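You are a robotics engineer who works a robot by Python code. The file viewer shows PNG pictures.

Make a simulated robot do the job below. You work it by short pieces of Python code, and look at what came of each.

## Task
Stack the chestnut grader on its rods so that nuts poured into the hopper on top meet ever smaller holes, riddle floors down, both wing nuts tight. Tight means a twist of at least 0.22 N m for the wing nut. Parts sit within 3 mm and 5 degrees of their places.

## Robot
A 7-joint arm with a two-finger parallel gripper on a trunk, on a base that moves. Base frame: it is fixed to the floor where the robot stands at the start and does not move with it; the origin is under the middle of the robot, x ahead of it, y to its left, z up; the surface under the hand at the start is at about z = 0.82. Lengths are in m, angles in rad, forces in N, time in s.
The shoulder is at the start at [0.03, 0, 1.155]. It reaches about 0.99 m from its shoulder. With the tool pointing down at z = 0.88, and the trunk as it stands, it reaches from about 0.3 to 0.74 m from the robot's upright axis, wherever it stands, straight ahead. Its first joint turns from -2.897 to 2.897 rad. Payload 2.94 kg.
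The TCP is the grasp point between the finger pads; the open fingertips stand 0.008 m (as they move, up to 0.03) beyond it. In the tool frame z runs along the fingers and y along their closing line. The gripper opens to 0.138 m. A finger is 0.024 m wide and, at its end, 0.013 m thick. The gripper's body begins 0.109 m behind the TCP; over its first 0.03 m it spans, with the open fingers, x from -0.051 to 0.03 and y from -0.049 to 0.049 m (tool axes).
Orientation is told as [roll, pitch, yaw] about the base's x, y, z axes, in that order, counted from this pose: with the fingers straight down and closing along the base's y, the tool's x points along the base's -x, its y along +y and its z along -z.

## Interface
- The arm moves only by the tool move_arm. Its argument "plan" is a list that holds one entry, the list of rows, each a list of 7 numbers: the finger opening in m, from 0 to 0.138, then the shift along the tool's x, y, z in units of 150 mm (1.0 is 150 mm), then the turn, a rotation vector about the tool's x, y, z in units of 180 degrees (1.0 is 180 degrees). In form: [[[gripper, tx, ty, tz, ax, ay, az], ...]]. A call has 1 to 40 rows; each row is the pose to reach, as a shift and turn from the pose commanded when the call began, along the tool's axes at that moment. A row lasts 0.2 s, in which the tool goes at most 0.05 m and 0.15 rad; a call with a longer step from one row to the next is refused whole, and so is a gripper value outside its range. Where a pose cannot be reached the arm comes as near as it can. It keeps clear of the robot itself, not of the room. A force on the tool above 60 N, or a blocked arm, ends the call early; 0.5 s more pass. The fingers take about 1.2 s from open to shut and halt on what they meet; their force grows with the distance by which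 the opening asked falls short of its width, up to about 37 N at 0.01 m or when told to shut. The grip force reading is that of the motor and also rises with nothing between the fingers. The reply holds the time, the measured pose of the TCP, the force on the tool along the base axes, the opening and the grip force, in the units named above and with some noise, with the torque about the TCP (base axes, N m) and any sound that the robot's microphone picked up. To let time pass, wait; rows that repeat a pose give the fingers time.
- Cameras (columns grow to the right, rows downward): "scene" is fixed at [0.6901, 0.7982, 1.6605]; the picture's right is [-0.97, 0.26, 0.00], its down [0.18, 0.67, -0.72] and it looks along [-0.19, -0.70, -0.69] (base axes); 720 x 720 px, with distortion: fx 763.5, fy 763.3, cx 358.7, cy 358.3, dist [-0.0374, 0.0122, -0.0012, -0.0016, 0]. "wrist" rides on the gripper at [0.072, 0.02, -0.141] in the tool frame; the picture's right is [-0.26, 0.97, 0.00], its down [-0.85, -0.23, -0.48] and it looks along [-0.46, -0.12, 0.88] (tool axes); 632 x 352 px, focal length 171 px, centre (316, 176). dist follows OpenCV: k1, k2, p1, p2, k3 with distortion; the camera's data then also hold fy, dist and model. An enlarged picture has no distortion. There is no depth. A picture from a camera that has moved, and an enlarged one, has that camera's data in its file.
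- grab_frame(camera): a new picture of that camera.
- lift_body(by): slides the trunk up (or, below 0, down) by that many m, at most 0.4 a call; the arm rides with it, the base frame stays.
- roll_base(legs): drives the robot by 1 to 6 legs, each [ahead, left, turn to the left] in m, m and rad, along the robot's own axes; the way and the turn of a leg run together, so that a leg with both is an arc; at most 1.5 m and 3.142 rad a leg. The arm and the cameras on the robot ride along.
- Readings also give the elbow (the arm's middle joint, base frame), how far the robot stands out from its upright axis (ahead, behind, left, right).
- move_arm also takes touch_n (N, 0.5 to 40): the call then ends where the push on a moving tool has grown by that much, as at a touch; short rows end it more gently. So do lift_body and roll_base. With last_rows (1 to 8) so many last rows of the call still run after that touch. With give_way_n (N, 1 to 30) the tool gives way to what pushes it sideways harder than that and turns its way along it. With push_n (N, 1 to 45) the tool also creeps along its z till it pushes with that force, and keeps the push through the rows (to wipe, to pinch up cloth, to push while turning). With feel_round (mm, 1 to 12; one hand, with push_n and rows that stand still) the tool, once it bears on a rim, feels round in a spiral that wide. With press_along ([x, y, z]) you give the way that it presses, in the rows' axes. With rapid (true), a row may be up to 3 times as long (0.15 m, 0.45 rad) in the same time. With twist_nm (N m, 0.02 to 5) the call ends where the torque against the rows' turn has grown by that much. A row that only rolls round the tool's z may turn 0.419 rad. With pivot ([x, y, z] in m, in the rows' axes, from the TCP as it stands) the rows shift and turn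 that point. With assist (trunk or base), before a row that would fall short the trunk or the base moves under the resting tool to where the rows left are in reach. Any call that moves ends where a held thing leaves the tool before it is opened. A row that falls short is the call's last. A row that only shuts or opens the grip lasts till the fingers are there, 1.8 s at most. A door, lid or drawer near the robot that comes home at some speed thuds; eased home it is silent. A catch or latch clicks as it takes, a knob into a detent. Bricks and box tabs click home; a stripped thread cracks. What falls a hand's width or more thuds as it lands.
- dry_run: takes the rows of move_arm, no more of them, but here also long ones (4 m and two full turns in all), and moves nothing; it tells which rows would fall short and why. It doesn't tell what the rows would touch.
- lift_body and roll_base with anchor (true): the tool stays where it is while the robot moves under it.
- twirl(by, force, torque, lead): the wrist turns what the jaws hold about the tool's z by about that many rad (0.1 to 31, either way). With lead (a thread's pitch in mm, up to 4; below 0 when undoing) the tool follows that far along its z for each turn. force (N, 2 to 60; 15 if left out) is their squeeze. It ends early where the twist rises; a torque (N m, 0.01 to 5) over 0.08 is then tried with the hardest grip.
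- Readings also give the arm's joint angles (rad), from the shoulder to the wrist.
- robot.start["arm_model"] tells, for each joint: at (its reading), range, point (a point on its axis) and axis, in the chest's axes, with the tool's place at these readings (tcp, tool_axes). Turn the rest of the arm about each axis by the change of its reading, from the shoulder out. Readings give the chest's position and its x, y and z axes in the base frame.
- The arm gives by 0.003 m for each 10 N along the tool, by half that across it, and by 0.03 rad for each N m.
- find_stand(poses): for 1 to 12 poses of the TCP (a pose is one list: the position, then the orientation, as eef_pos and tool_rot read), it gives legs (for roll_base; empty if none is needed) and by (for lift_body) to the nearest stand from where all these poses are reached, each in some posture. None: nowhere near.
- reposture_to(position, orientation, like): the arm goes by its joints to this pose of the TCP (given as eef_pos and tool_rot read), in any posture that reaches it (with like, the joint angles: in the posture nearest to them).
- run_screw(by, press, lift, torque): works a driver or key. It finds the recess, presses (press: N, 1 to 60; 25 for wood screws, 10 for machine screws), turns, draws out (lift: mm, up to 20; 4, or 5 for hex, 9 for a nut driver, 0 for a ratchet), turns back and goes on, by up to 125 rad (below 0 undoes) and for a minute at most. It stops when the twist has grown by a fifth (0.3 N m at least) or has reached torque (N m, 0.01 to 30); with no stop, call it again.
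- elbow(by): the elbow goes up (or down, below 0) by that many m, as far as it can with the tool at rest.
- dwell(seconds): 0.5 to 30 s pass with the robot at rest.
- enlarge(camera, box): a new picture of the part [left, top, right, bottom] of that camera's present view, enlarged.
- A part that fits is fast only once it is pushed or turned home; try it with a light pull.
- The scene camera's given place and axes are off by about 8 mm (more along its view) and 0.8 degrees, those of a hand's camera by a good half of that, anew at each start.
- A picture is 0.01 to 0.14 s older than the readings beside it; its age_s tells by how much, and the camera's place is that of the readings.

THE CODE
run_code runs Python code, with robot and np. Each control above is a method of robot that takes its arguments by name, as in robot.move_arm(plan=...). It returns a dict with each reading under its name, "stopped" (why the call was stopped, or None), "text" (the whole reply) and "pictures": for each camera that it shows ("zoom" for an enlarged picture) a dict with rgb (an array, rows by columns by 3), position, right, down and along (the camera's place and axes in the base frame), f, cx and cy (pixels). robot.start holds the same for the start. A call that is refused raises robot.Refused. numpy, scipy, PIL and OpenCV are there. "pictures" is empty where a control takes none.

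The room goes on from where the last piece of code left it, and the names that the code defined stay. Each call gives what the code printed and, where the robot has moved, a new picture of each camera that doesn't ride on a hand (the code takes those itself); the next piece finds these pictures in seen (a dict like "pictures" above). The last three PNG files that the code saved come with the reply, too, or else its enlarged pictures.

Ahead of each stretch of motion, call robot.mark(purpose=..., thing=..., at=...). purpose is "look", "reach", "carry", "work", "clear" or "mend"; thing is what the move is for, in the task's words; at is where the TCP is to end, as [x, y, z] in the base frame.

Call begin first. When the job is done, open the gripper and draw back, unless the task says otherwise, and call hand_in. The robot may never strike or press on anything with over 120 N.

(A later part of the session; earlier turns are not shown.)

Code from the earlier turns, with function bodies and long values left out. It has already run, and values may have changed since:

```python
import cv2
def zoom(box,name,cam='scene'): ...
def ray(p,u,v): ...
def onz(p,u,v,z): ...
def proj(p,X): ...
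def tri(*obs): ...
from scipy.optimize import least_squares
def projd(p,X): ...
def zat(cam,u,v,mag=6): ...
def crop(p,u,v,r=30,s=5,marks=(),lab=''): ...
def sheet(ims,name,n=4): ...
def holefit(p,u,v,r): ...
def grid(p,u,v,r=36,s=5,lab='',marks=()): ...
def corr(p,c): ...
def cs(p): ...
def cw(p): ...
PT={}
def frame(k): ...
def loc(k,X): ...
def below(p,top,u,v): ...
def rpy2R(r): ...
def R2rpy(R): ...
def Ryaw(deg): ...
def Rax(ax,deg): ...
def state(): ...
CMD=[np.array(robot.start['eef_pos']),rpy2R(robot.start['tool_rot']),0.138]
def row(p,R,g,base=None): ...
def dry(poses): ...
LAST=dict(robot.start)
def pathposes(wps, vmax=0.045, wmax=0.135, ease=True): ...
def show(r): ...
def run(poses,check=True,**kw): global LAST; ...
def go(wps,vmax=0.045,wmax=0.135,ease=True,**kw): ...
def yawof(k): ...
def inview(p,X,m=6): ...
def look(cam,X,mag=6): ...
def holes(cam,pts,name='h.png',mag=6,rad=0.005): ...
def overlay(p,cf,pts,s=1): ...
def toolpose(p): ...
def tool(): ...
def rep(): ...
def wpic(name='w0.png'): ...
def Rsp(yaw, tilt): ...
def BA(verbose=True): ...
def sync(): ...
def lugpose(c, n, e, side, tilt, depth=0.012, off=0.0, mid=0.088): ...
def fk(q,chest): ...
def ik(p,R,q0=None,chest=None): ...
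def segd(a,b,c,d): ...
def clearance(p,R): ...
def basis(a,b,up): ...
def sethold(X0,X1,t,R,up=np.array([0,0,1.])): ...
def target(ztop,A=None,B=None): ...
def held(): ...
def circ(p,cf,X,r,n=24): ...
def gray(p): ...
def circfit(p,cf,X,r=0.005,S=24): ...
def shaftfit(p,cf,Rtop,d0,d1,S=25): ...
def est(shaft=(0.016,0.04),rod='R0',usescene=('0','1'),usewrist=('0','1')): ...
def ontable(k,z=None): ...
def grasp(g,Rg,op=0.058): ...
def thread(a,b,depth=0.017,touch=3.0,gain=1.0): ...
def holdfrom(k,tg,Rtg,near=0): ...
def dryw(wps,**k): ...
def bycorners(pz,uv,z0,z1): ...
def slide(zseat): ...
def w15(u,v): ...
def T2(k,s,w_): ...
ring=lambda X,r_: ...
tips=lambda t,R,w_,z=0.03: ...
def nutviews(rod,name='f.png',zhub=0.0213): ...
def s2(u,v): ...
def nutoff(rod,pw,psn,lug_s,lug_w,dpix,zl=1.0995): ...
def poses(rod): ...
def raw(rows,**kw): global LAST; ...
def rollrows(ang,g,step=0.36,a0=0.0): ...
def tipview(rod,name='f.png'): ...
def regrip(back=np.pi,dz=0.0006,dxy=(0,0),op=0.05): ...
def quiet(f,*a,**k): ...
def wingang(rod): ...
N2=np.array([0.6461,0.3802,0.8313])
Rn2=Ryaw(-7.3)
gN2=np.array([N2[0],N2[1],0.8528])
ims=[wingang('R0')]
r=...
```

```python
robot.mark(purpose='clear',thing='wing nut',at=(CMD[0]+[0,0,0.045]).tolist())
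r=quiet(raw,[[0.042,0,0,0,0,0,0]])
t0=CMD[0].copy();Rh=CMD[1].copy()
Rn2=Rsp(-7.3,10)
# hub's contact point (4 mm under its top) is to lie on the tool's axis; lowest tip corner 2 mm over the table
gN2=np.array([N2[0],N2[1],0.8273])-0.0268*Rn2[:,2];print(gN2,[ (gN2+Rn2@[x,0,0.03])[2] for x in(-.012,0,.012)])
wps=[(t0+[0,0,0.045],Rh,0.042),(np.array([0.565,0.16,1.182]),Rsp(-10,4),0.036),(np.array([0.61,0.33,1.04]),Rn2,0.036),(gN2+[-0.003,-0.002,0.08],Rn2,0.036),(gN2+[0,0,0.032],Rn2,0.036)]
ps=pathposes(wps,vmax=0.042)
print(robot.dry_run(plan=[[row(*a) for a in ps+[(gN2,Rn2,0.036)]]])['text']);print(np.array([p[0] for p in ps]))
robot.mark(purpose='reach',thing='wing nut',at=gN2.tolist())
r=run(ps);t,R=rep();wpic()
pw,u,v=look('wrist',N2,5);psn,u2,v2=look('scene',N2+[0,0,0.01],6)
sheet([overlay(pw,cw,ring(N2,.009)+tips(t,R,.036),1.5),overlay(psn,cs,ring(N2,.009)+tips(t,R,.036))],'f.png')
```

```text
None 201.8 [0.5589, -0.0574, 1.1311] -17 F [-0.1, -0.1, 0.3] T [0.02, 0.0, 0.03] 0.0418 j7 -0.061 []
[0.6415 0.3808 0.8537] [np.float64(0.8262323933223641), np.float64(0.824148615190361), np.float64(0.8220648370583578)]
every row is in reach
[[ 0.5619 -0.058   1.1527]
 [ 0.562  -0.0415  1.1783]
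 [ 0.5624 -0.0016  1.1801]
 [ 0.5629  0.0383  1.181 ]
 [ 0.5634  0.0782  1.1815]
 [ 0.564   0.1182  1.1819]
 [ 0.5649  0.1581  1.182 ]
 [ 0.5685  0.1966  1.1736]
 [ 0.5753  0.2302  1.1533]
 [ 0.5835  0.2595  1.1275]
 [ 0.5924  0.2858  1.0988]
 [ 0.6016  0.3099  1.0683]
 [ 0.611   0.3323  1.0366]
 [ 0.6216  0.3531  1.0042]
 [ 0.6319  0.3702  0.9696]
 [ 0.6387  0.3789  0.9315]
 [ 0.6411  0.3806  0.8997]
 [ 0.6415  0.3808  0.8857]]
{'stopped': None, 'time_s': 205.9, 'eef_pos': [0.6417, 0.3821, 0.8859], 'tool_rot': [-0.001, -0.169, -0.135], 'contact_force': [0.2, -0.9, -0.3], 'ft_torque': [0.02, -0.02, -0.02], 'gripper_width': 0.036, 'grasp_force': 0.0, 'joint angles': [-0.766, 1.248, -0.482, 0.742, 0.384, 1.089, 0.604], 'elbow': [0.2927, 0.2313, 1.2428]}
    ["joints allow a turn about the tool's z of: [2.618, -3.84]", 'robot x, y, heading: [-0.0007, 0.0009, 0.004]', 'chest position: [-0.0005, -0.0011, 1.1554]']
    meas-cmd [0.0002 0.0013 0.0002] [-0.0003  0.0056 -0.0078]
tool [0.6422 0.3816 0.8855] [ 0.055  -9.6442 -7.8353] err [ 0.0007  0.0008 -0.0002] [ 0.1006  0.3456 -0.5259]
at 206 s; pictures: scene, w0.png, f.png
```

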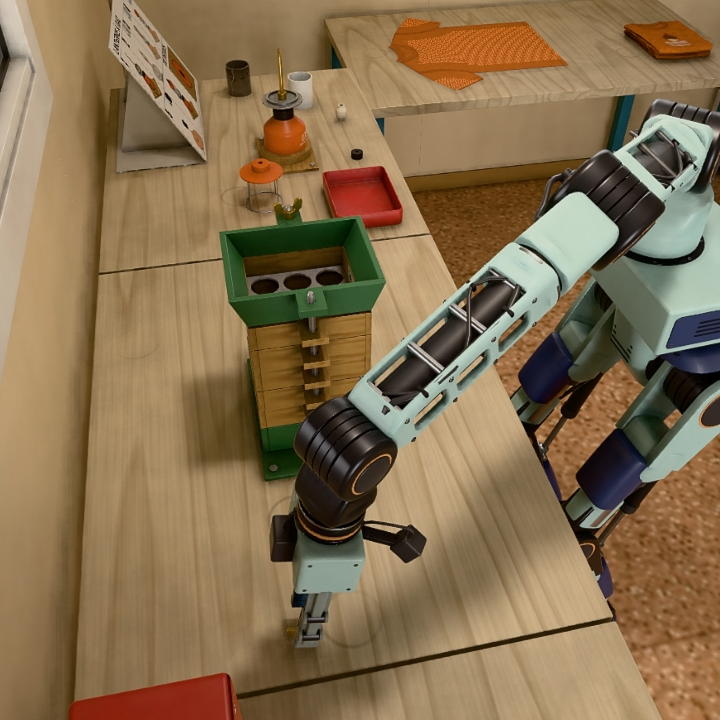

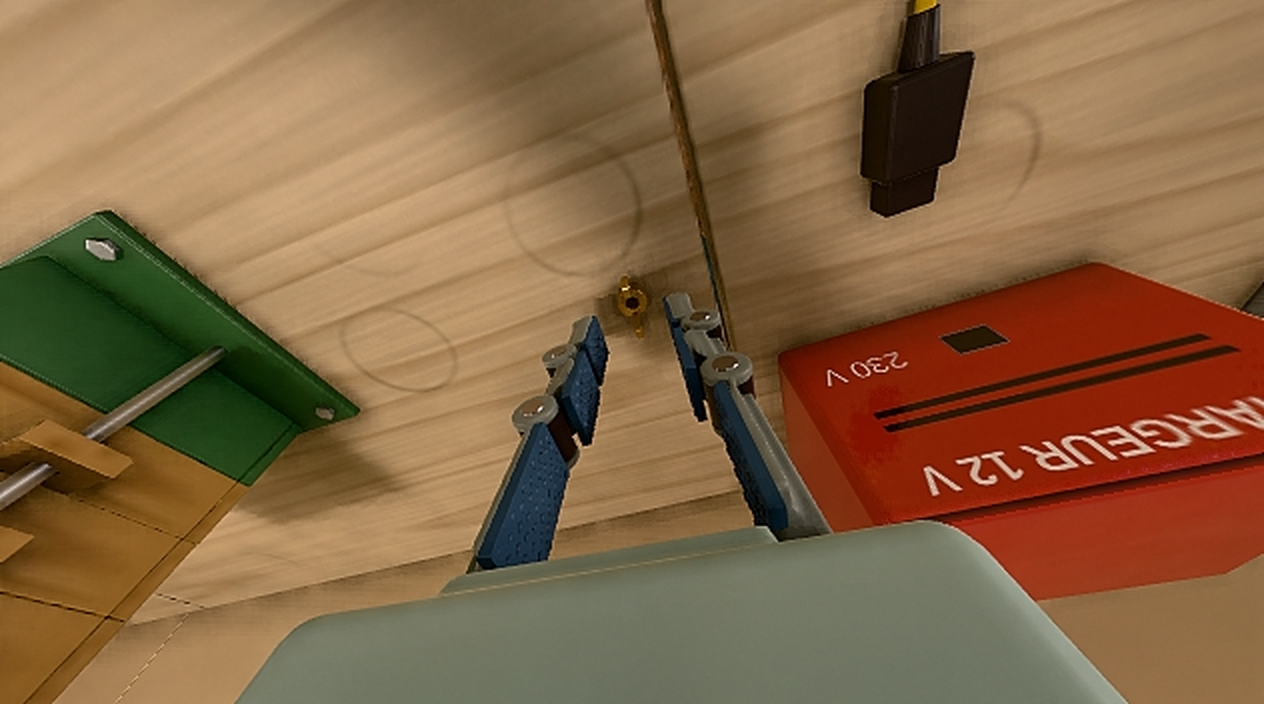

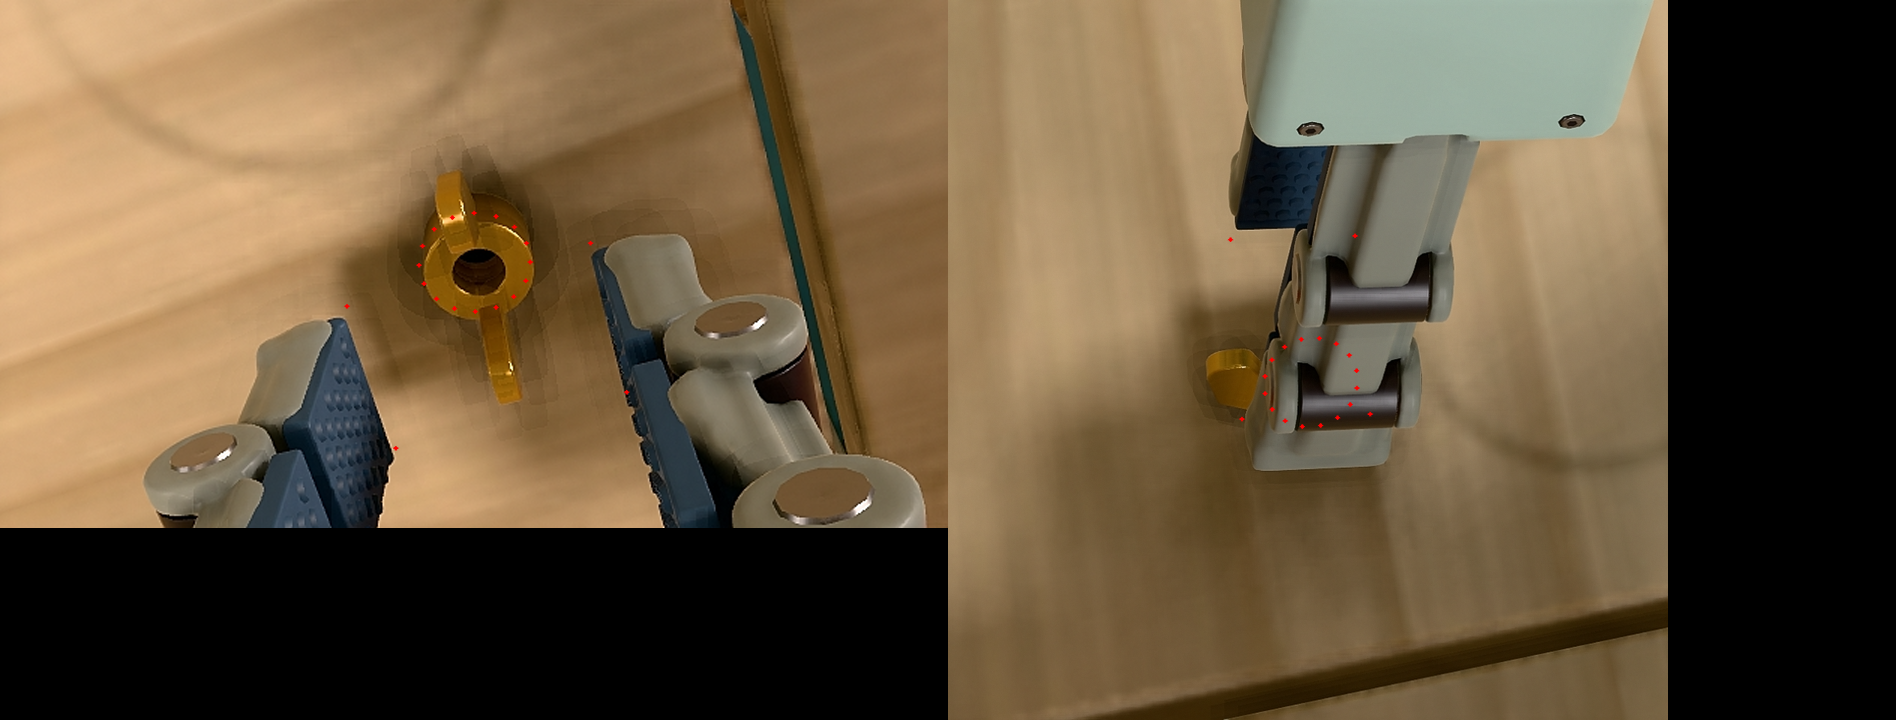

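```python
Nw=onz(cw(pw),*w15(479,271),0.8313);print(Nw-N2)
g=gN2+(Nw-N2)*[0.8,1,0]
sync()
r=run(pathposes([(g,Rn2,0.036)],vmax=0.012)+[(g,Rn2,0.0)])
t,R=rep();up2=R.T@np.array([0,0,1.])
pg,u,v=look('wrist',Nw,6);psn,u2,v2=look('scene',N2+[0,0,0.01],6)
sheet([overlay(pg,cw,ring(Nw,.009)+[Nw],1.5),overlay(psn,cs,ring(N2,.009)+tips(t,R,.018,0.029))],'f.png')
```

```text
[0.0016 0.0001 0.    ]
{'stopped': None, 'time_s': 207.7, 'eef_pos': [0.6433, 0.3809, 0.854], 'tool_rot': [0.001, -0.177, -0.125], 'contact_force': [-0.3, -0.6, -0.7], 'ft_torque': [-0.03, 0.0, 0.01], 'gripper_width': 0.0182, 'grasp_force': 37.1, 'joint angles': [-0.768, 1.288, -0.473, 0.754, 0.384, 1.028, 0.599], 'elbow': [0.2946, 0.2362, 1.2273]}
    ["joints allow a turn about the tool's z of: [2.618, -3.84]", 'robot x, y, heading: [-0.0007, 0.0009, 0.004]', 'chest position: [-0.0005, -0.0011, 1.1554]']
    meas-cmd [ 0.0005 -0.      0.0003] [ 0.0007 -0.0026  0.0026]
tool [0.642 0.382 0.854] [ -0.0339 -10.2321  -7.2264] err [-0.0008  0.0011  0.0004] [-0.0624 -0.2261  0.0677]
at 208 s; pictures: scene, f.png
```

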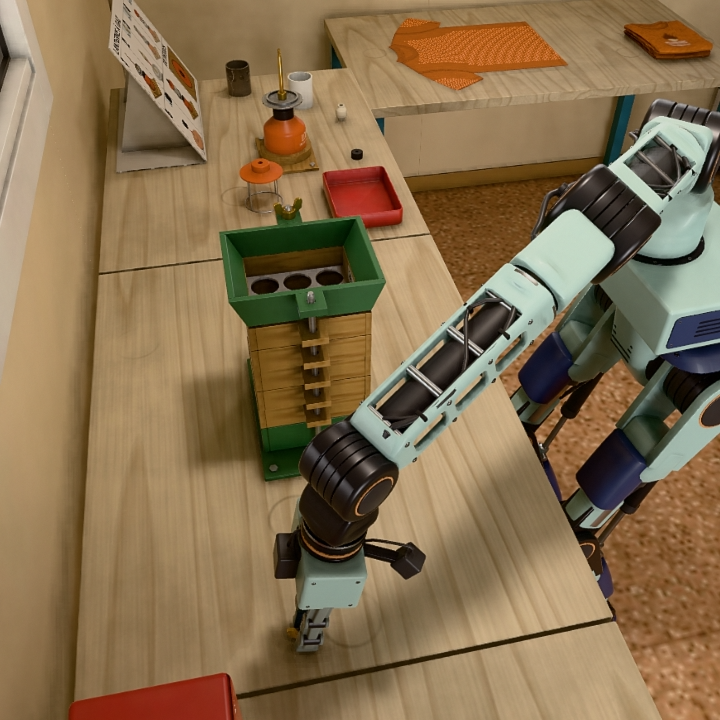

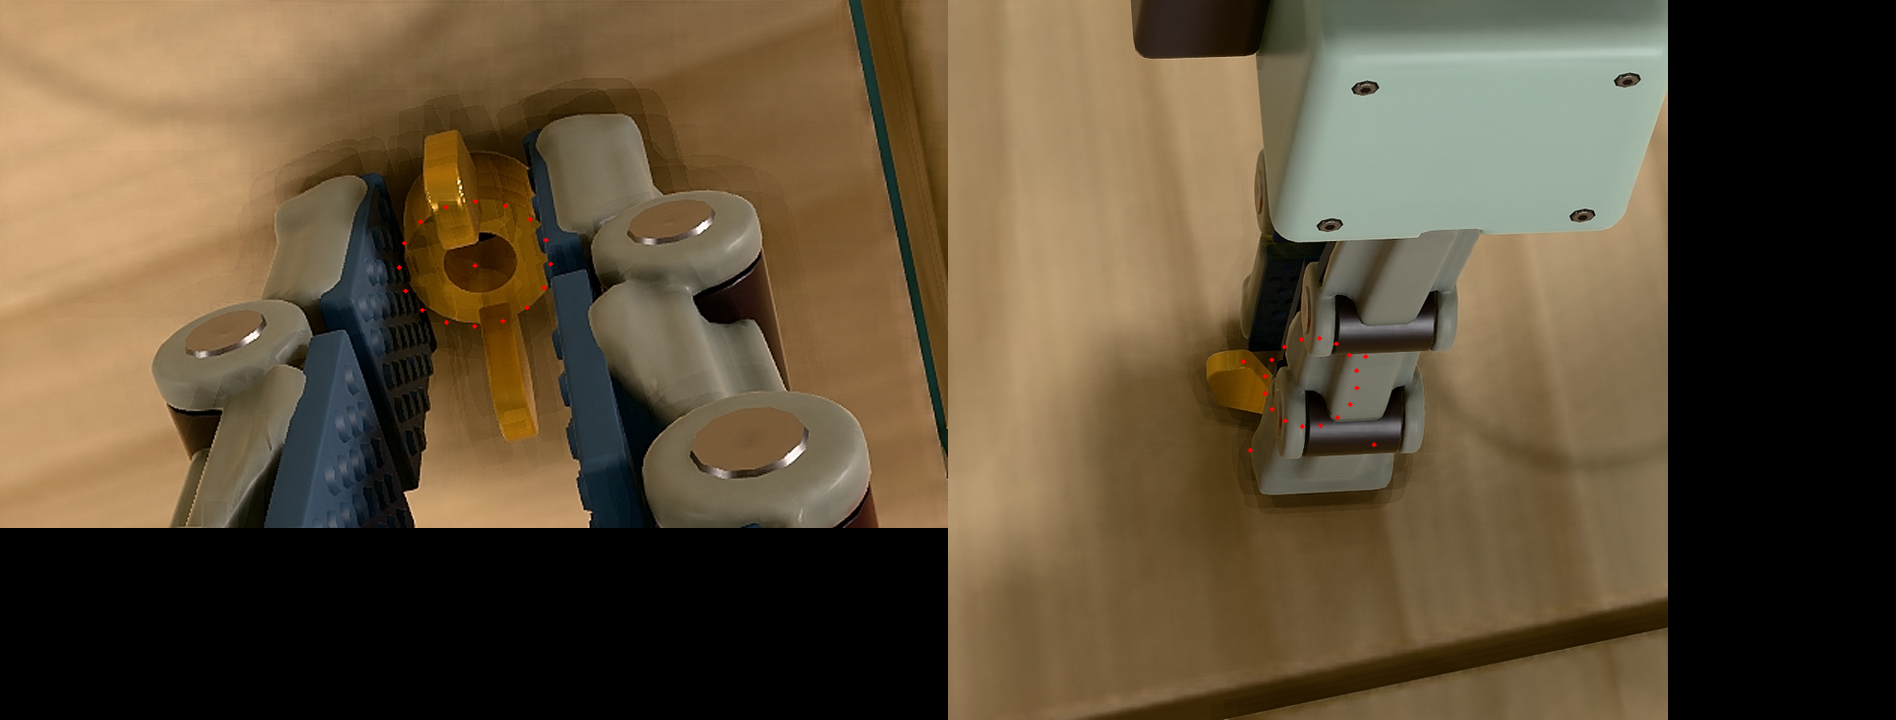

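```python
Hn=onz(cw(pg),*w15(480,262),0.8313);hub2=R.T@(Hn-t);print(hub2,up2)
Rh=Rax([0,0,1],107.2)@R
hp=PT['R1']+[0,0,0.0107+0.006]-Rh@hub2
sync();t0=CMD[0].copy();Rg0=CMD[1].copy()
robot.mark(purpose='carry',thing='wing nut',at=(hp-[0,0,0.0165]).tolist())
wps=[(t0+[-0.003,-0.002,0.06],Rg0,0),(np.array([0.60,0.30,1.08]),Rax([0,0,1],40)@R,0),(np.array([0.575,0.19,1.18]),Rax([0,0,1],88)@R,0),(hp+[0,0.004,0.026],Rh,0),(hp+[0,0,0.014],Rh,0)]
ps=pathposes(wps,vmax=0.04)+[(hp+[0,0,z],Rh,0) for z in(0.007,0.002,0)]
r=run(ps);t,R=rep()
def nutviews2(rod,name='f.png'):
    t,R=tool();Hc=t+R@hub2;U=R@up2
    pw,u,v=look('wrist',Hc,6);psn,u2,v2=look('scene',(Hc+PT[rod])/2,6)
    a=overlay(pw,cw,ring(Hc,.009)+[Hc]+ring(PT[rod],.00275)[::2],1.5)
    sub=dict(psn);sub['rgb']=psn['rgb'][180:540,180:540];sub['cx']=psn['cx']-180;sub['cy']=psn['cy']-180
    b=overlay(sub,cs,ring(Hc,.009)+[Hc]+ring(Hc-U*.0107,.009)+[PT[rod]],2)
    sheet([a,b],name)
    Pn,T,_=fk(LAST['joint angles'],np.array(LAST['chest position']))
    print('nut bottom - rod mm: cam/eef/fk',[np.round((q+R@hub2-U*.0107-PT[rod])*1000,1) for q in(t,np.array(LAST['eef_pos']),Pn[7])],'up',U)
    return pw,sub
pw,psn=nutviews2('R1')
```

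```text
[-0.0015 -0.0002  0.0234] [-0.1776 -0.0006 -0.9841]
{'stopped': None, 'time_s': 212.2, 'eef_pos': [0.5723, 0.1191, 1.1535], 'tool_rot': [0.0, -0.18, 1.746], 'contact_force': [0.0, -0.4, -0.5], 'ft_torque': [-0.01, 0.02, 0.03], 'gripper_width': 0.0182, 'grasp_force': 37.0, 'joint angles': [-0.243, 0.515, -0.182, 1.253, 0.272, 1.405, -1.71], 'elbow': [0.2296, 0.0426, 1.4528]}
    ["joints allow a turn about the tool's z of: [5.061, -1.396]", 'robot x, y, heading: [-0.0007, 0.0009, 0.004]', 'chest position: [-0.0004, -0.0011, 1.1558]']
    meas-cmd [ 0.001  -0.0014 -0.0004] [0.0013 0.0008 0.0012]
tool [0.5747 0.1182 1.1532] [  0.0715 -10.4268  99.944 ] err [ 0.0034 -0.0023 -0.0007] [ 0.1738  0.1358 -0.0107]
nut bottom - rod mm: cam/eef/fk [array([ 3.3, -2.2,  5.3]), array([ 0.9, -1.3,  5.6]), array([ 0.6, -3.4,  4.6])] up [ 0.0024 -0.003   1.    ]
at 212 s; pictures: scene, f.png
```

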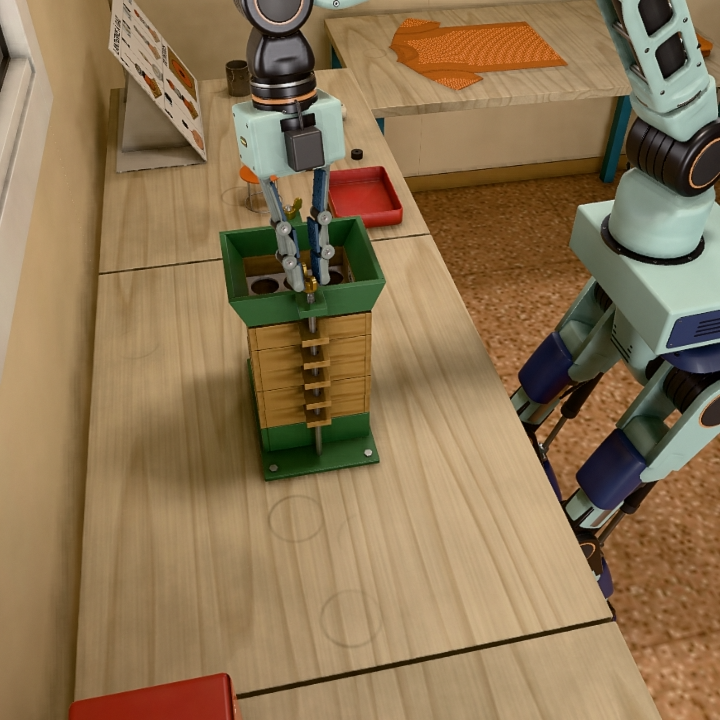

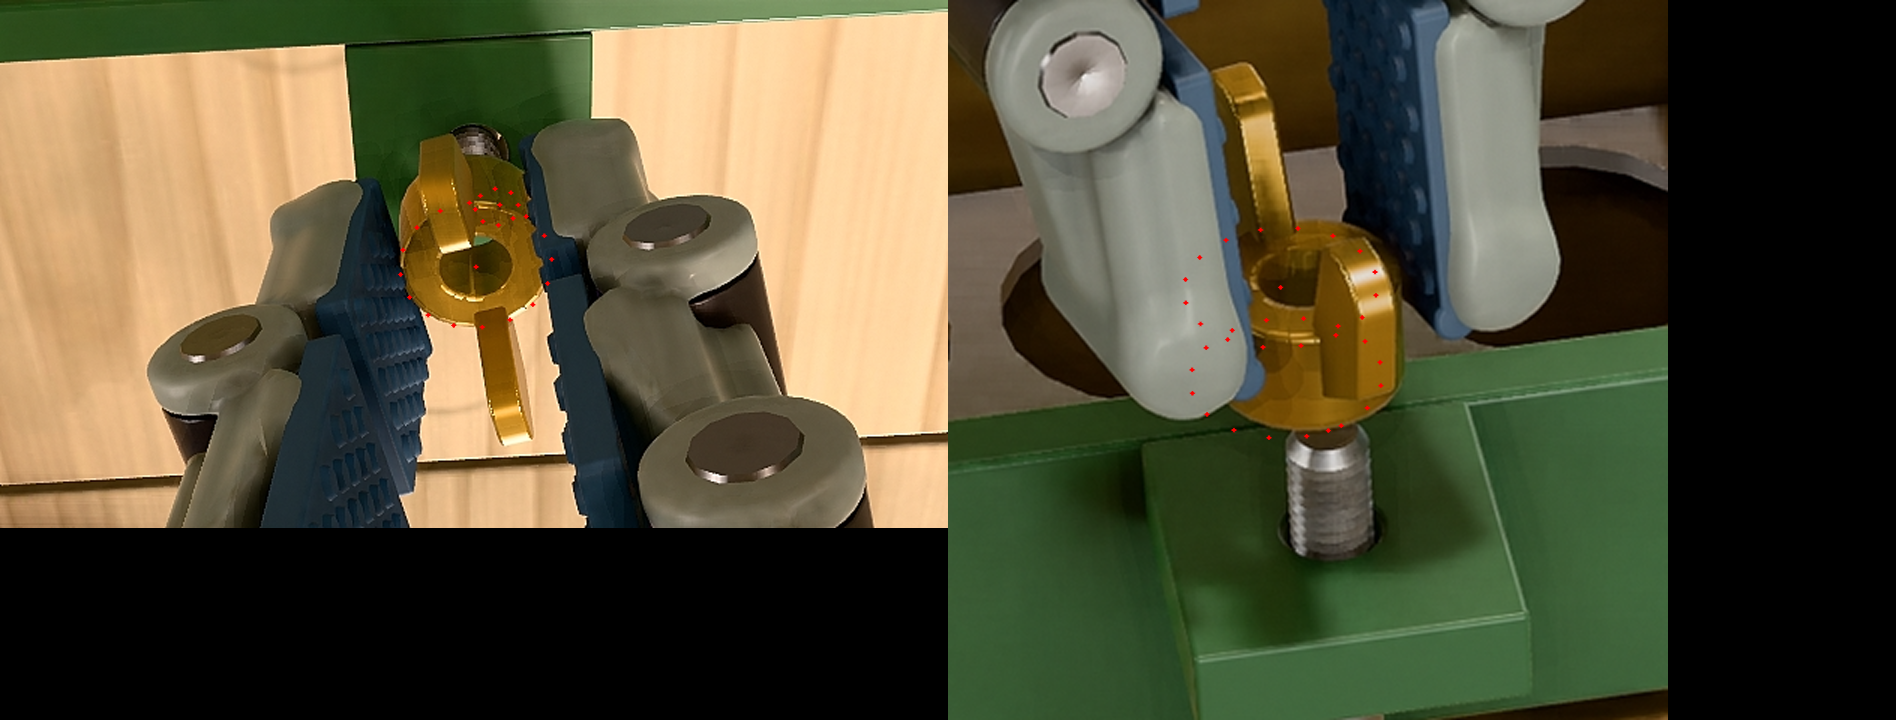

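```python
def nutoff2(rod,pw,psn,lug_s,lug_w,dpix,zl):
    t,R=tool();Hc=t+R@hub2
    L=[onz(cs(psn),*s2(*a),zl) for a in lug_s];uv0=proj(cs(psn),Hc)[0]+np.array(dpix)/2
    def f(d):
        P_=cw(pw);P_['position']=P_['position']+d
        r=[proj(P_,X)[0]-w15(*a) for X,a in zip(L,lug_w)]+[proj(cs(psn),Hc+d)[0]-uv0]
        return np.concatenate(r)
    s=least_squares(f,np.zeros(3),x_scale=.001);print('lug',L,'mid-rod',((L[0]+L[1])/2-PT[rod])*1000,'pose error mm',s.x*1000,'res',np.round(s.fun,1))
    B=Hc+s.x-R@up2*0.0107;print('nut bottom - rod tip mm',(B-PT[rod])*1000);return B-PT[rod]
for zl in(1.1005,1.101,1.1015): nutoff2('R1',pw,psn,[(1142,446),(1466,405)],[(345,45),(592,33)],(20,-8),zl)
```

```text
lug [array([0.5853, 0.1068, 1.1005]), array([0.5537, 0.1087, 1.1005])] mid-rod [ -1.0547 -18.3919 -14.0056] pose error mm [-2.3611 -1.4253 -0.5709] res [ 0.3 -0.   0.7  0.1  0.9 -0.2]
nut bottom - rod tip mm [ 0.9376 -3.651   4.733 ]
lug [array([0.5854, 0.1074, 1.101 ]), array([0.5538, 0.1093, 1.101 ])] mid-rod [ -0.946  -17.7798 -13.5056] pose error mm [-2.252  -0.8066 -0.0842] res [ 0.3 -0.   0.6  0.1  0.9 -0.2]
nut bottom - rod tip mm [ 1.0467 -3.0323  5.2197]
lug [array([0.5855, 0.108 , 1.1015]), array([0.5539, 0.1099, 1.1015])] mid-rod [ -0.8374 -17.1677 -13.0056] pose error mm [-2.1429 -0.188   0.4025] res [ 0.4 -0.   0.6  0.1  0.9 -0.2]
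nut bottom - rod tip mm [ 1.1558 -2.4137  5.7064]
at 212 s; pictures: none, as the robot has not moved
```

```python
sync();t0=CMD[0].copy();Rh=CMD[1].copy()
d=np.array([-0.001,0.0031,0])
r=run([(t0+d*0.7+[0,0,-0.001],Rh,0),(t0+d+[0,0,-0.0022],Rh,0),(t0+d+[0,0,-0.0032],Rh,0)])
pw,psn=nutviews2('R1')
```

```text
{'stopped': None, 'time_s': 213.3, 'eef_pos': [0.5716, 0.1219, 1.15], 'tool_rot': [-0.002, -0.18, 1.746], 'contact_force': [0.5, 0.7, 0.6], 'ft_torque': [0.01, 0.0, -0.02], 'gripper_width': 0.0182, 'grasp_force': 36.4, 'joint angles': [-0.248, 0.515, -0.18, 1.26, 0.272, 1.396, -1.705], 'elbow': [0.2314, 0.0468, 1.454]}
    ["joints allow a turn about the tool's z of: [5.061, -1.396]", 'robot x, y, heading: [-0.0007, 0.0009, 0.004]', 'chest position: [-0.0005, -0.0011, 1.1558]']
    meas-cmd [-0.0021  0.0006 -0.    ] [-0.0014 -0.0035  0.0011]
nut bottom - rod mm: cam/eef/fk [array([0.3, 0.6, 2.1]), array([0.2, 1.4, 2.1]), array([ 0.1, -0.1,  2.1])] up [ 0.001  -0.0012  1.    ]
at 213 s; pictures: scene, f.png
```

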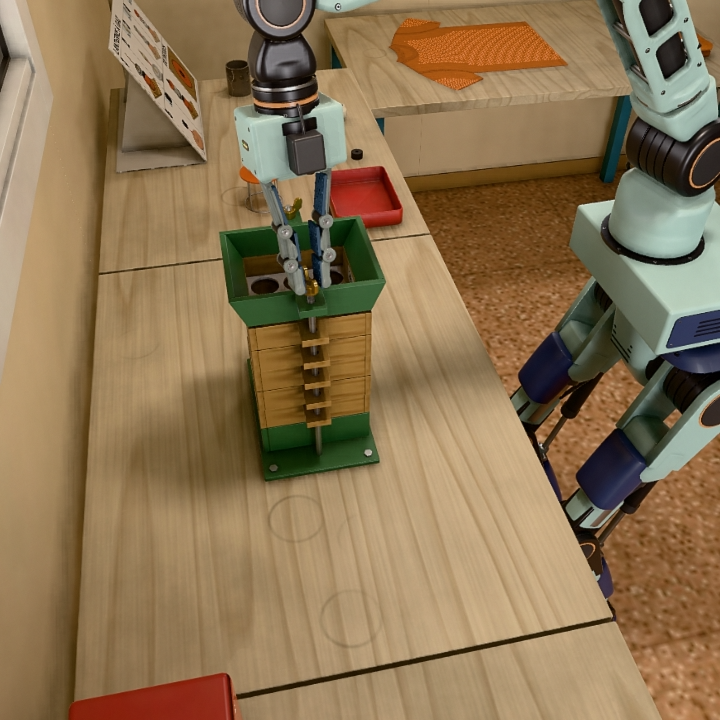

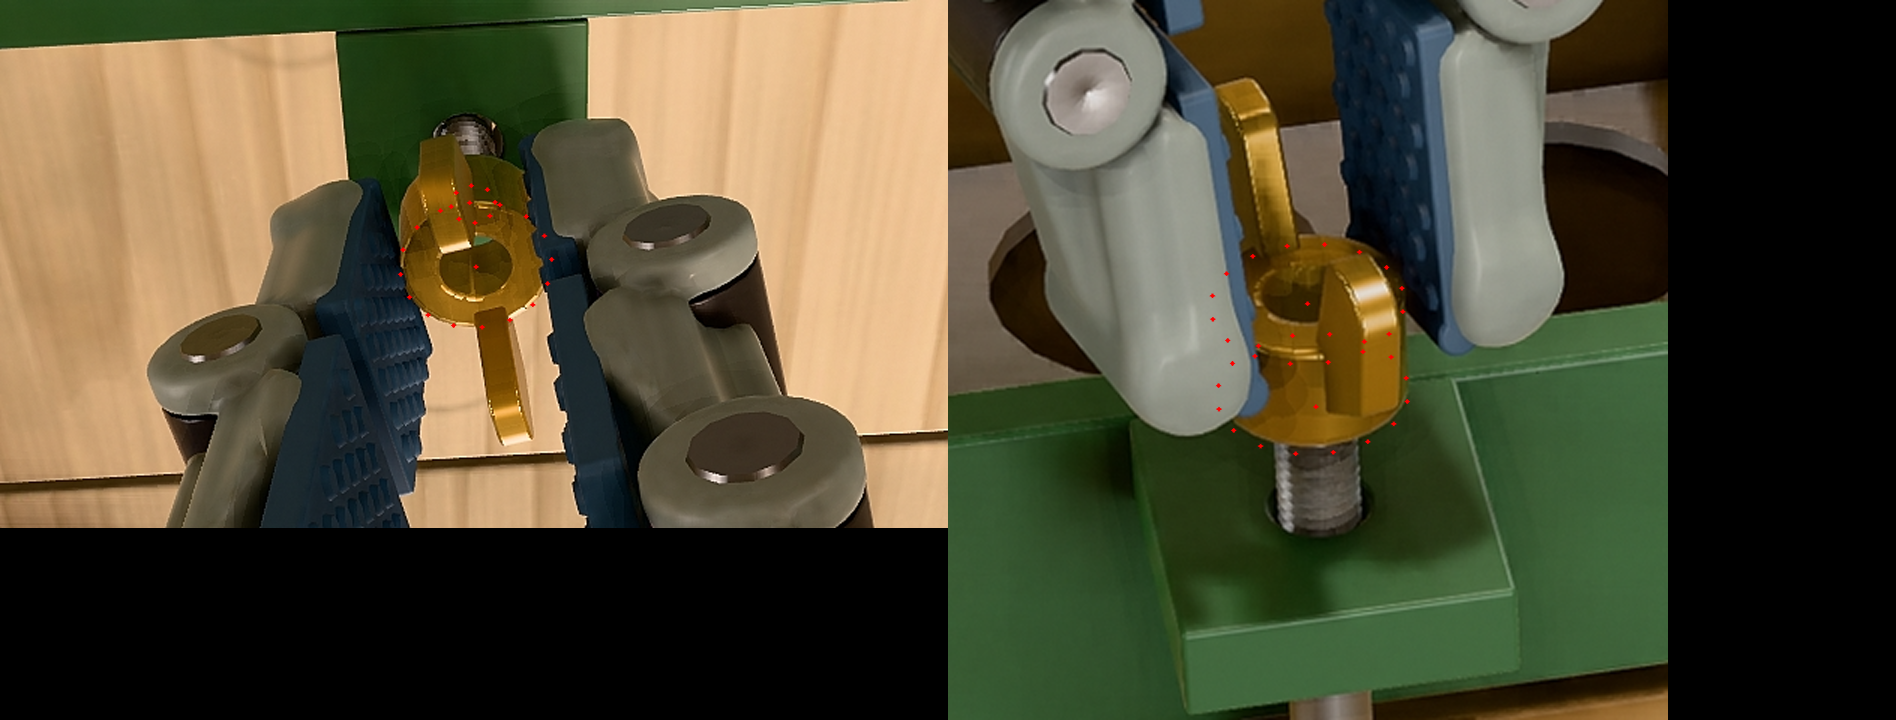

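```python
off=nutoff2('R1',pw,psn,[(1130,422),(1454,381)],[(336,32),(588,19)],(-1,-8),1.101)
assert np.abs(off[:2]).max()<0.001
sync();t0=CMD[0].copy();Rh=CMD[1].copy()
d=-off*[1,1,0]*0.7
r=run([(t0+d+[0,0,-z],Rh,0) for z in [0.001,0.0025,0.004,0.006,0.008,0.010,0.0115,0.0125,0.0135,0.0145,0.0155,0.0165]],touch_n=3.0)
pw,psn=nutviews2('R1')
```

```text
lug [array([0.5854, 0.1074, 1.101 ]), array([0.5538, 0.1093, 1.101 ])] mid-rod [ -0.9898 -17.7998 -13.5056] pose error mm [-0.1021 -0.4347  0.6118] res [ 0.  -0.5  0.4  0.5  0.4 -0.1]
nut bottom - rod tip mm [0.2294 0.1512 2.7279]
{'stopped': "stopped in row 12: the force on the tool changed by as much as was asked; the commanded pose now lies on the row's line, as far along as the tool got", 'time_s': 216.2, 'eef_pos': [0.5729, 0.1213, 1.1368], 'tool_rot': [-0.002, -0.18, 1.746], 'contact_force': [0.0, 0.4, 0.5], 'ft_torque': [0.01, -0.04, 0.01], 'gripper_width': 0.0182, 'grasp_force': 36.9, 'joint angles': [-0.246, 0.52, -0.176, 1.292, 0.272, 1.36, -1.712], 'elbow': [0.2341, 0.044, 1.4524]}
    ["joints allow a turn about the tool's z of: [5.061, -1.396]", 'robot x, y, heading: [-0.0007, 0.0009, 0.004]', 'chest position: [-0.0005, -0.0011, 1.1557]', "stopped in row 12: the force on the tool changed by as much as was asked; the commanded pose now lies on the row's line, as far along as the tool got"]
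    meas-cmd [0. 0. 0.] [0. 0. 0.]
nut bottom - rod mm: cam/eef/fk [array([  1.1,   0.3, -10.6]), array([  1.6,   0.8, -11.1]), array([  0.1,  -0.8, -12.1])] up [ 0.0013 -0.001   1.    ]
at 216 s; pictures: scene, f.png
```

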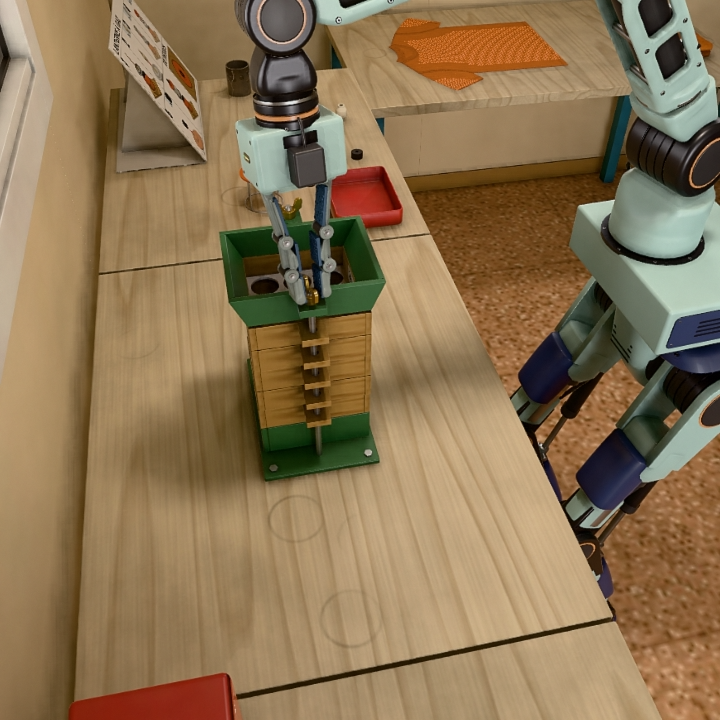

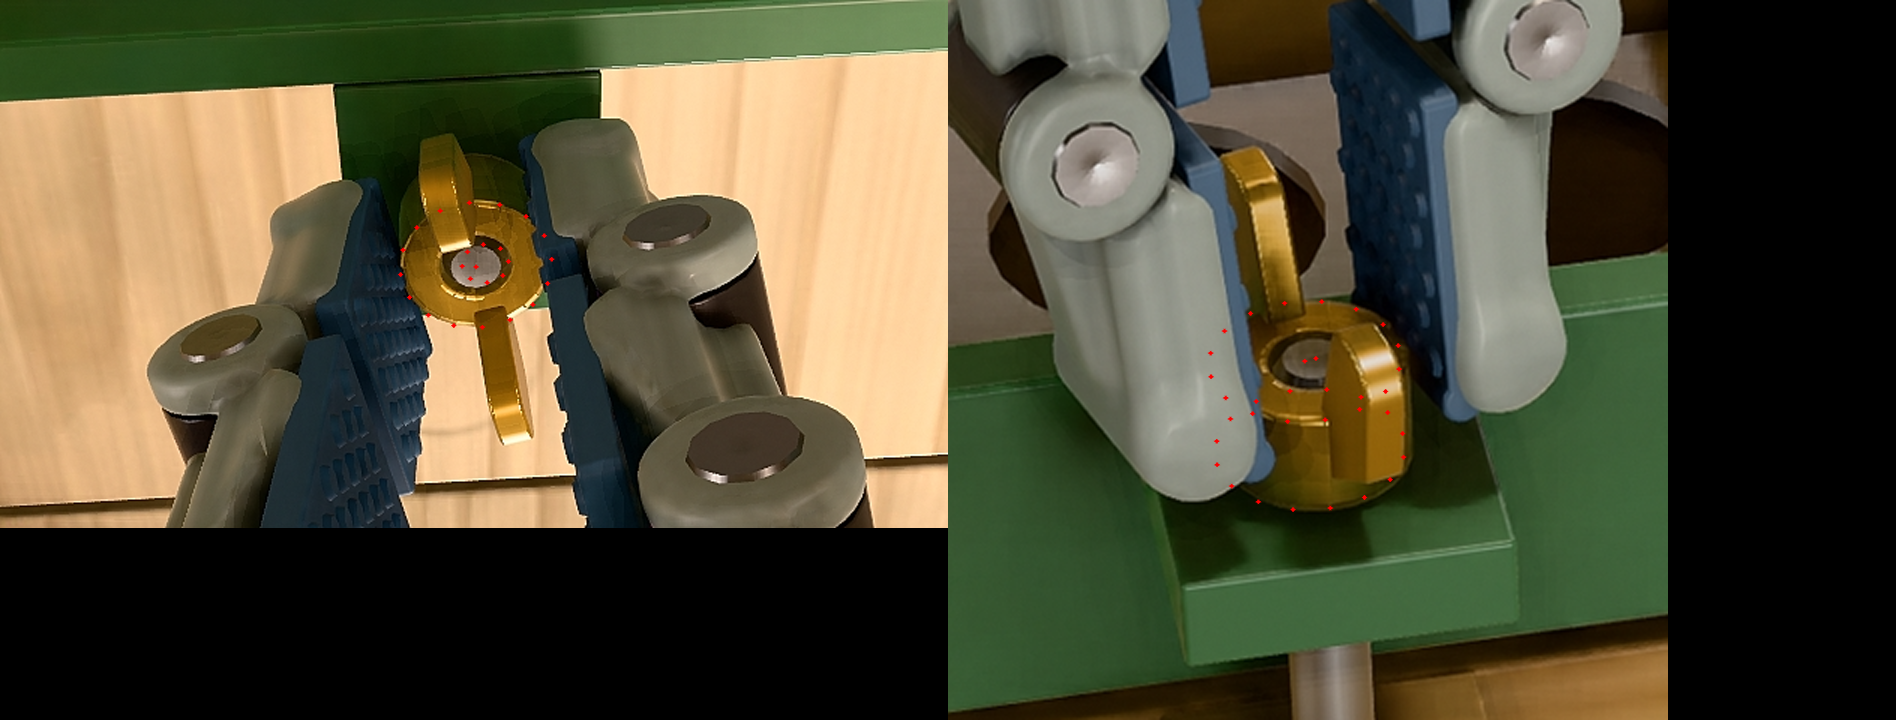

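```python
sync();t0=CMD[0].copy();R_=CMD[1].copy();Hc=t0+R_@hub2
Rv=Ryaw(100);tv=Hc-Rv@np.array([-0.0008,0,0.0213])
robot.mark(purpose='work',thing='wing nut',at=(PT['R1']+[0,0,0.017]).tolist())
r=run([(t0,R_,0.03)]+pathposes([(tv,Rv,0.03)],wmax=0.07,ease=False))
tipview('R1');poses('R1')
```

```text
{'stopped': None, 'time_s': 217.7, 'eef_pos': [0.5708, 0.1279, 1.1353], 'tool_rot': [-0.004, 0.001, 1.753], 'contact_force': [1.2, -0.7, -0.2], 'ft_torque': [-0.03, 0.03, 0.0], 'gripper_width': 0.0295, 'grasp_force': 0.0, 'joint angles': [-0.37, 0.518, -0.213, 1.29, 0.106, 1.342, -1.592], 'elbow': [0.2243, 0.0658, 1.4519]}
    ["joints allow a turn about the tool's z of: [5.061, -1.571]", 'robot x, y, heading: [-0.0007, 0.0009, 0.004]', 'chest position: [-0.0005, -0.0011, 1.1558]']
    meas-cmd [-0.001   0.0023 -0.0006] [-0.0003 -0.0041  0.0077]
tool/eef/fk - rod mm [ 3.   0.8 20.7] [ 0.2  1.8 20.8] [-0.7 -0.1 20.2]
at 218 s; pictures: scene, f.png
```

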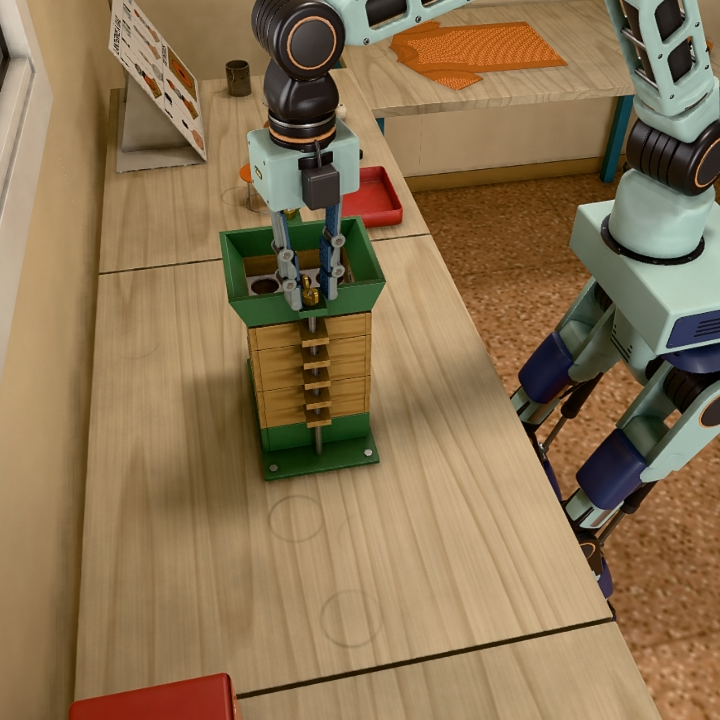

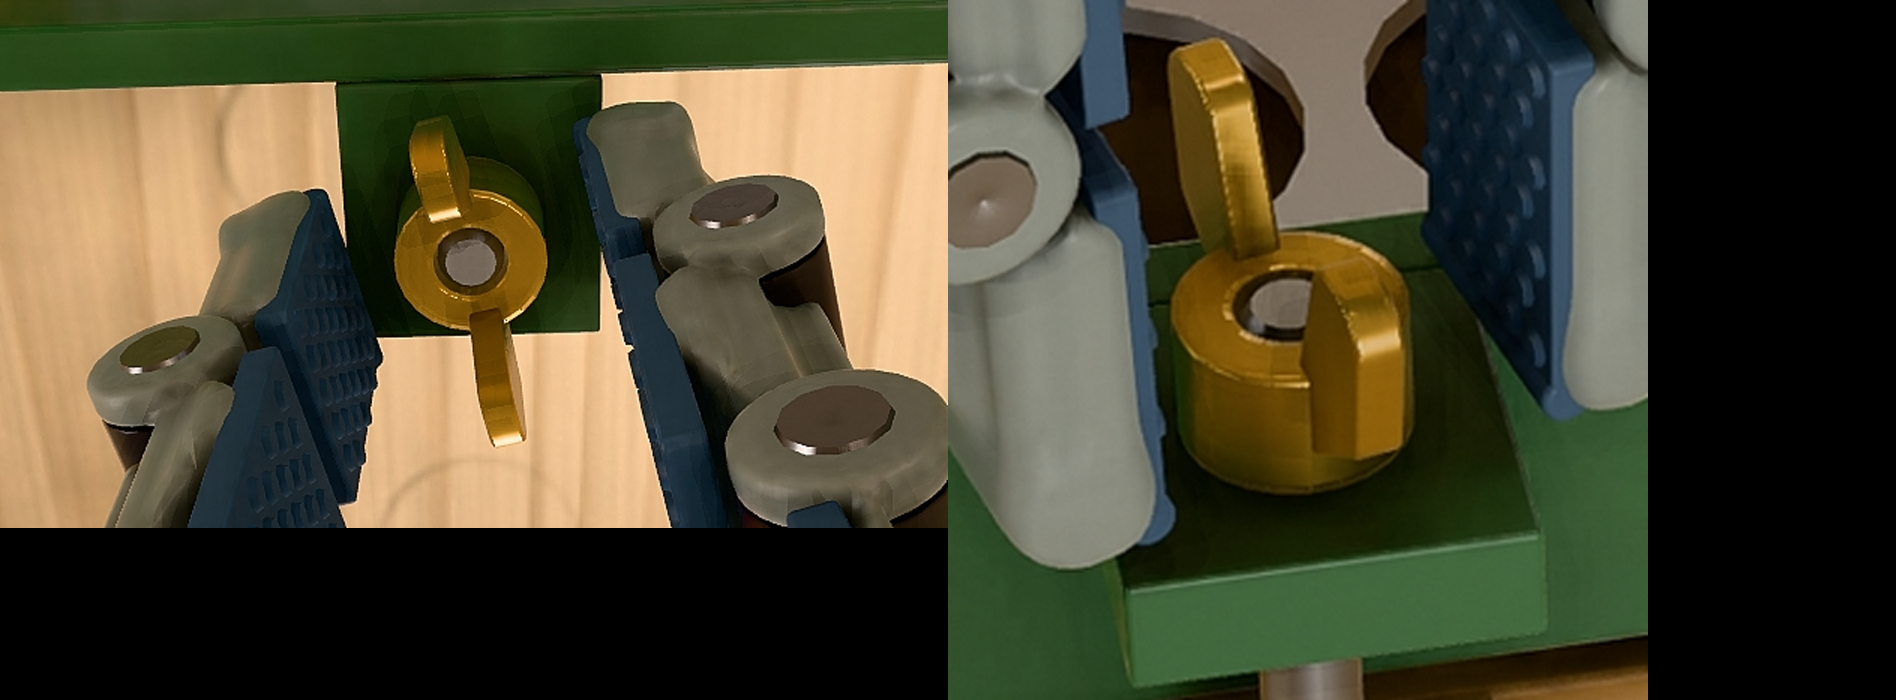

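```python
s=[0.001/0.15,-0.0004/0.15,0]
r=quiet(raw,[[0.03,*s,0,0,0],[0.0,*s,0,0,0]]);ims=[wingang('R1')]
r=quiet(raw,rollrows(np.radians(200),0.0,0.33),push_n=4.0,twist_nm=0.25)
poses('R1');tipview('R1')
```

```text
None 218.6 [0.571, 0.1268, 1.135] 100 F [-0.4, 0.0, 0.1] T [0.04, -0.02, -0.02] 0.0179 j7 -1.595 []
None 221.3 [0.5718, 0.1275, 1.1348] -100 F [1.4, 0.9, 4.1] T [0.08, 0.0, 0.03] 0.0179 j7 1.676 []
tool/eef/fk - rod mm [ 0.4  2.4 19.4] [ 1.2  1.4 20.3] [ 0.2 -0.  19. ]
at 221 s; pictures: scene, f.png
```

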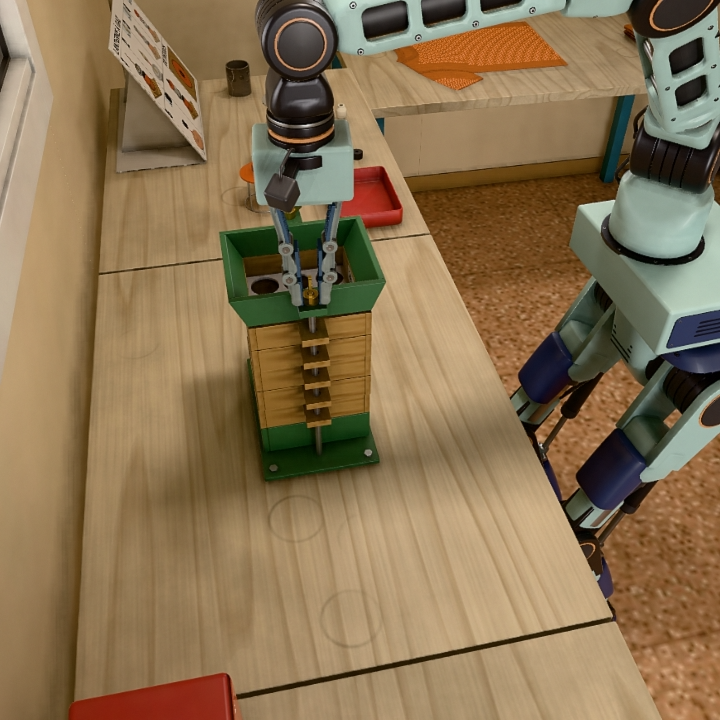

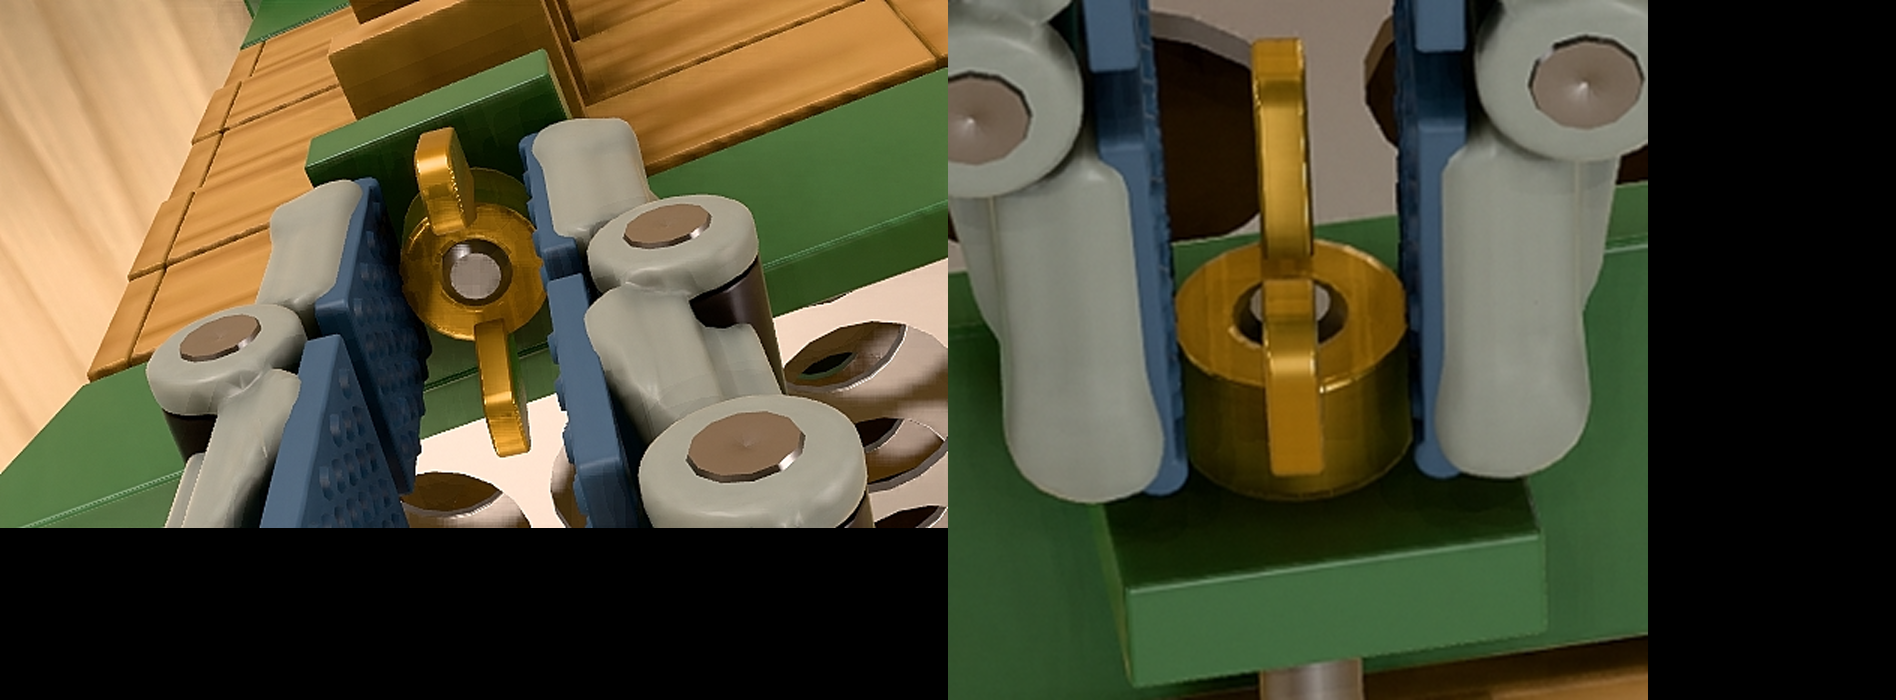

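```python
for i in range(4):
    r=quiet(raw,regrip(dz=-0.0007 if i==0 else 0.0))
    r=quiet(raw,rollrows(np.pi,0.0,0.40),twist_nm=0.15)
    if r['stopped']: break
poses('R1');tipview('R1');pz=zoom([215,165,405,355],'zd.png')
```

```text
None 225.5 [0.5707, 0.127, 1.1333] 80 F [-1.7, -0.2, 0.2] T [-0.01, 0.06, 0.01] 0.0179 j7 -1.227 []
None 227.9 [0.5707, 0.1272, 1.1347] -100 F [-0.2, 0.0, -0.1] T [0.06, 0.03, -0.04] 0.0179 j7 1.676 []
None 232.2 [0.5713, 0.1255, 1.1351] 80 F [0.9, -0.5, 1.2] T [-0.01, 0.04, -0.01] 0.0179 j7 -1.239 []
None 235.1 [0.5706, 0.1264, 1.1348] -100 F [1.2, 0.4, 0.6] T [-0.04, 0.01, 0.02] 0.0179 j7 1.676 []
None 238.8 [0.5714, 0.1261, 1.1334] 80 F [-0.7, -2.3, 0.1] T [-0.03, 0.02, -0.05] 0.0179 j7 -1.223 []
None 241.9 [0.5713, 0.1269, 1.134] -100 F [0.0, 2.1, 0.8] T [0.12, -0.01, 0.05] 0.0179 j7 1.681 []
None 245.6 [0.5717, 0.1267, 1.1352] 80 F [-1.9, -0.1, 0.0] T [0.02, 0.04, -0.02] 0.0179 j7 -1.234 []
None 247.6 [0.5717, 0.1259, 1.1335] -100 F [0.7, 0.1, -0.4] T [-0.03, 0.01, 0.02] 0.0179 j7 1.679 []
tool/eef/fk - rod mm [ 0.8  1.9 18.4] [ 1.1 -0.2 19. ] [ 0.1 -1.6 17.5]
at 248 s; pictures: scene, f.png, zd.png
```

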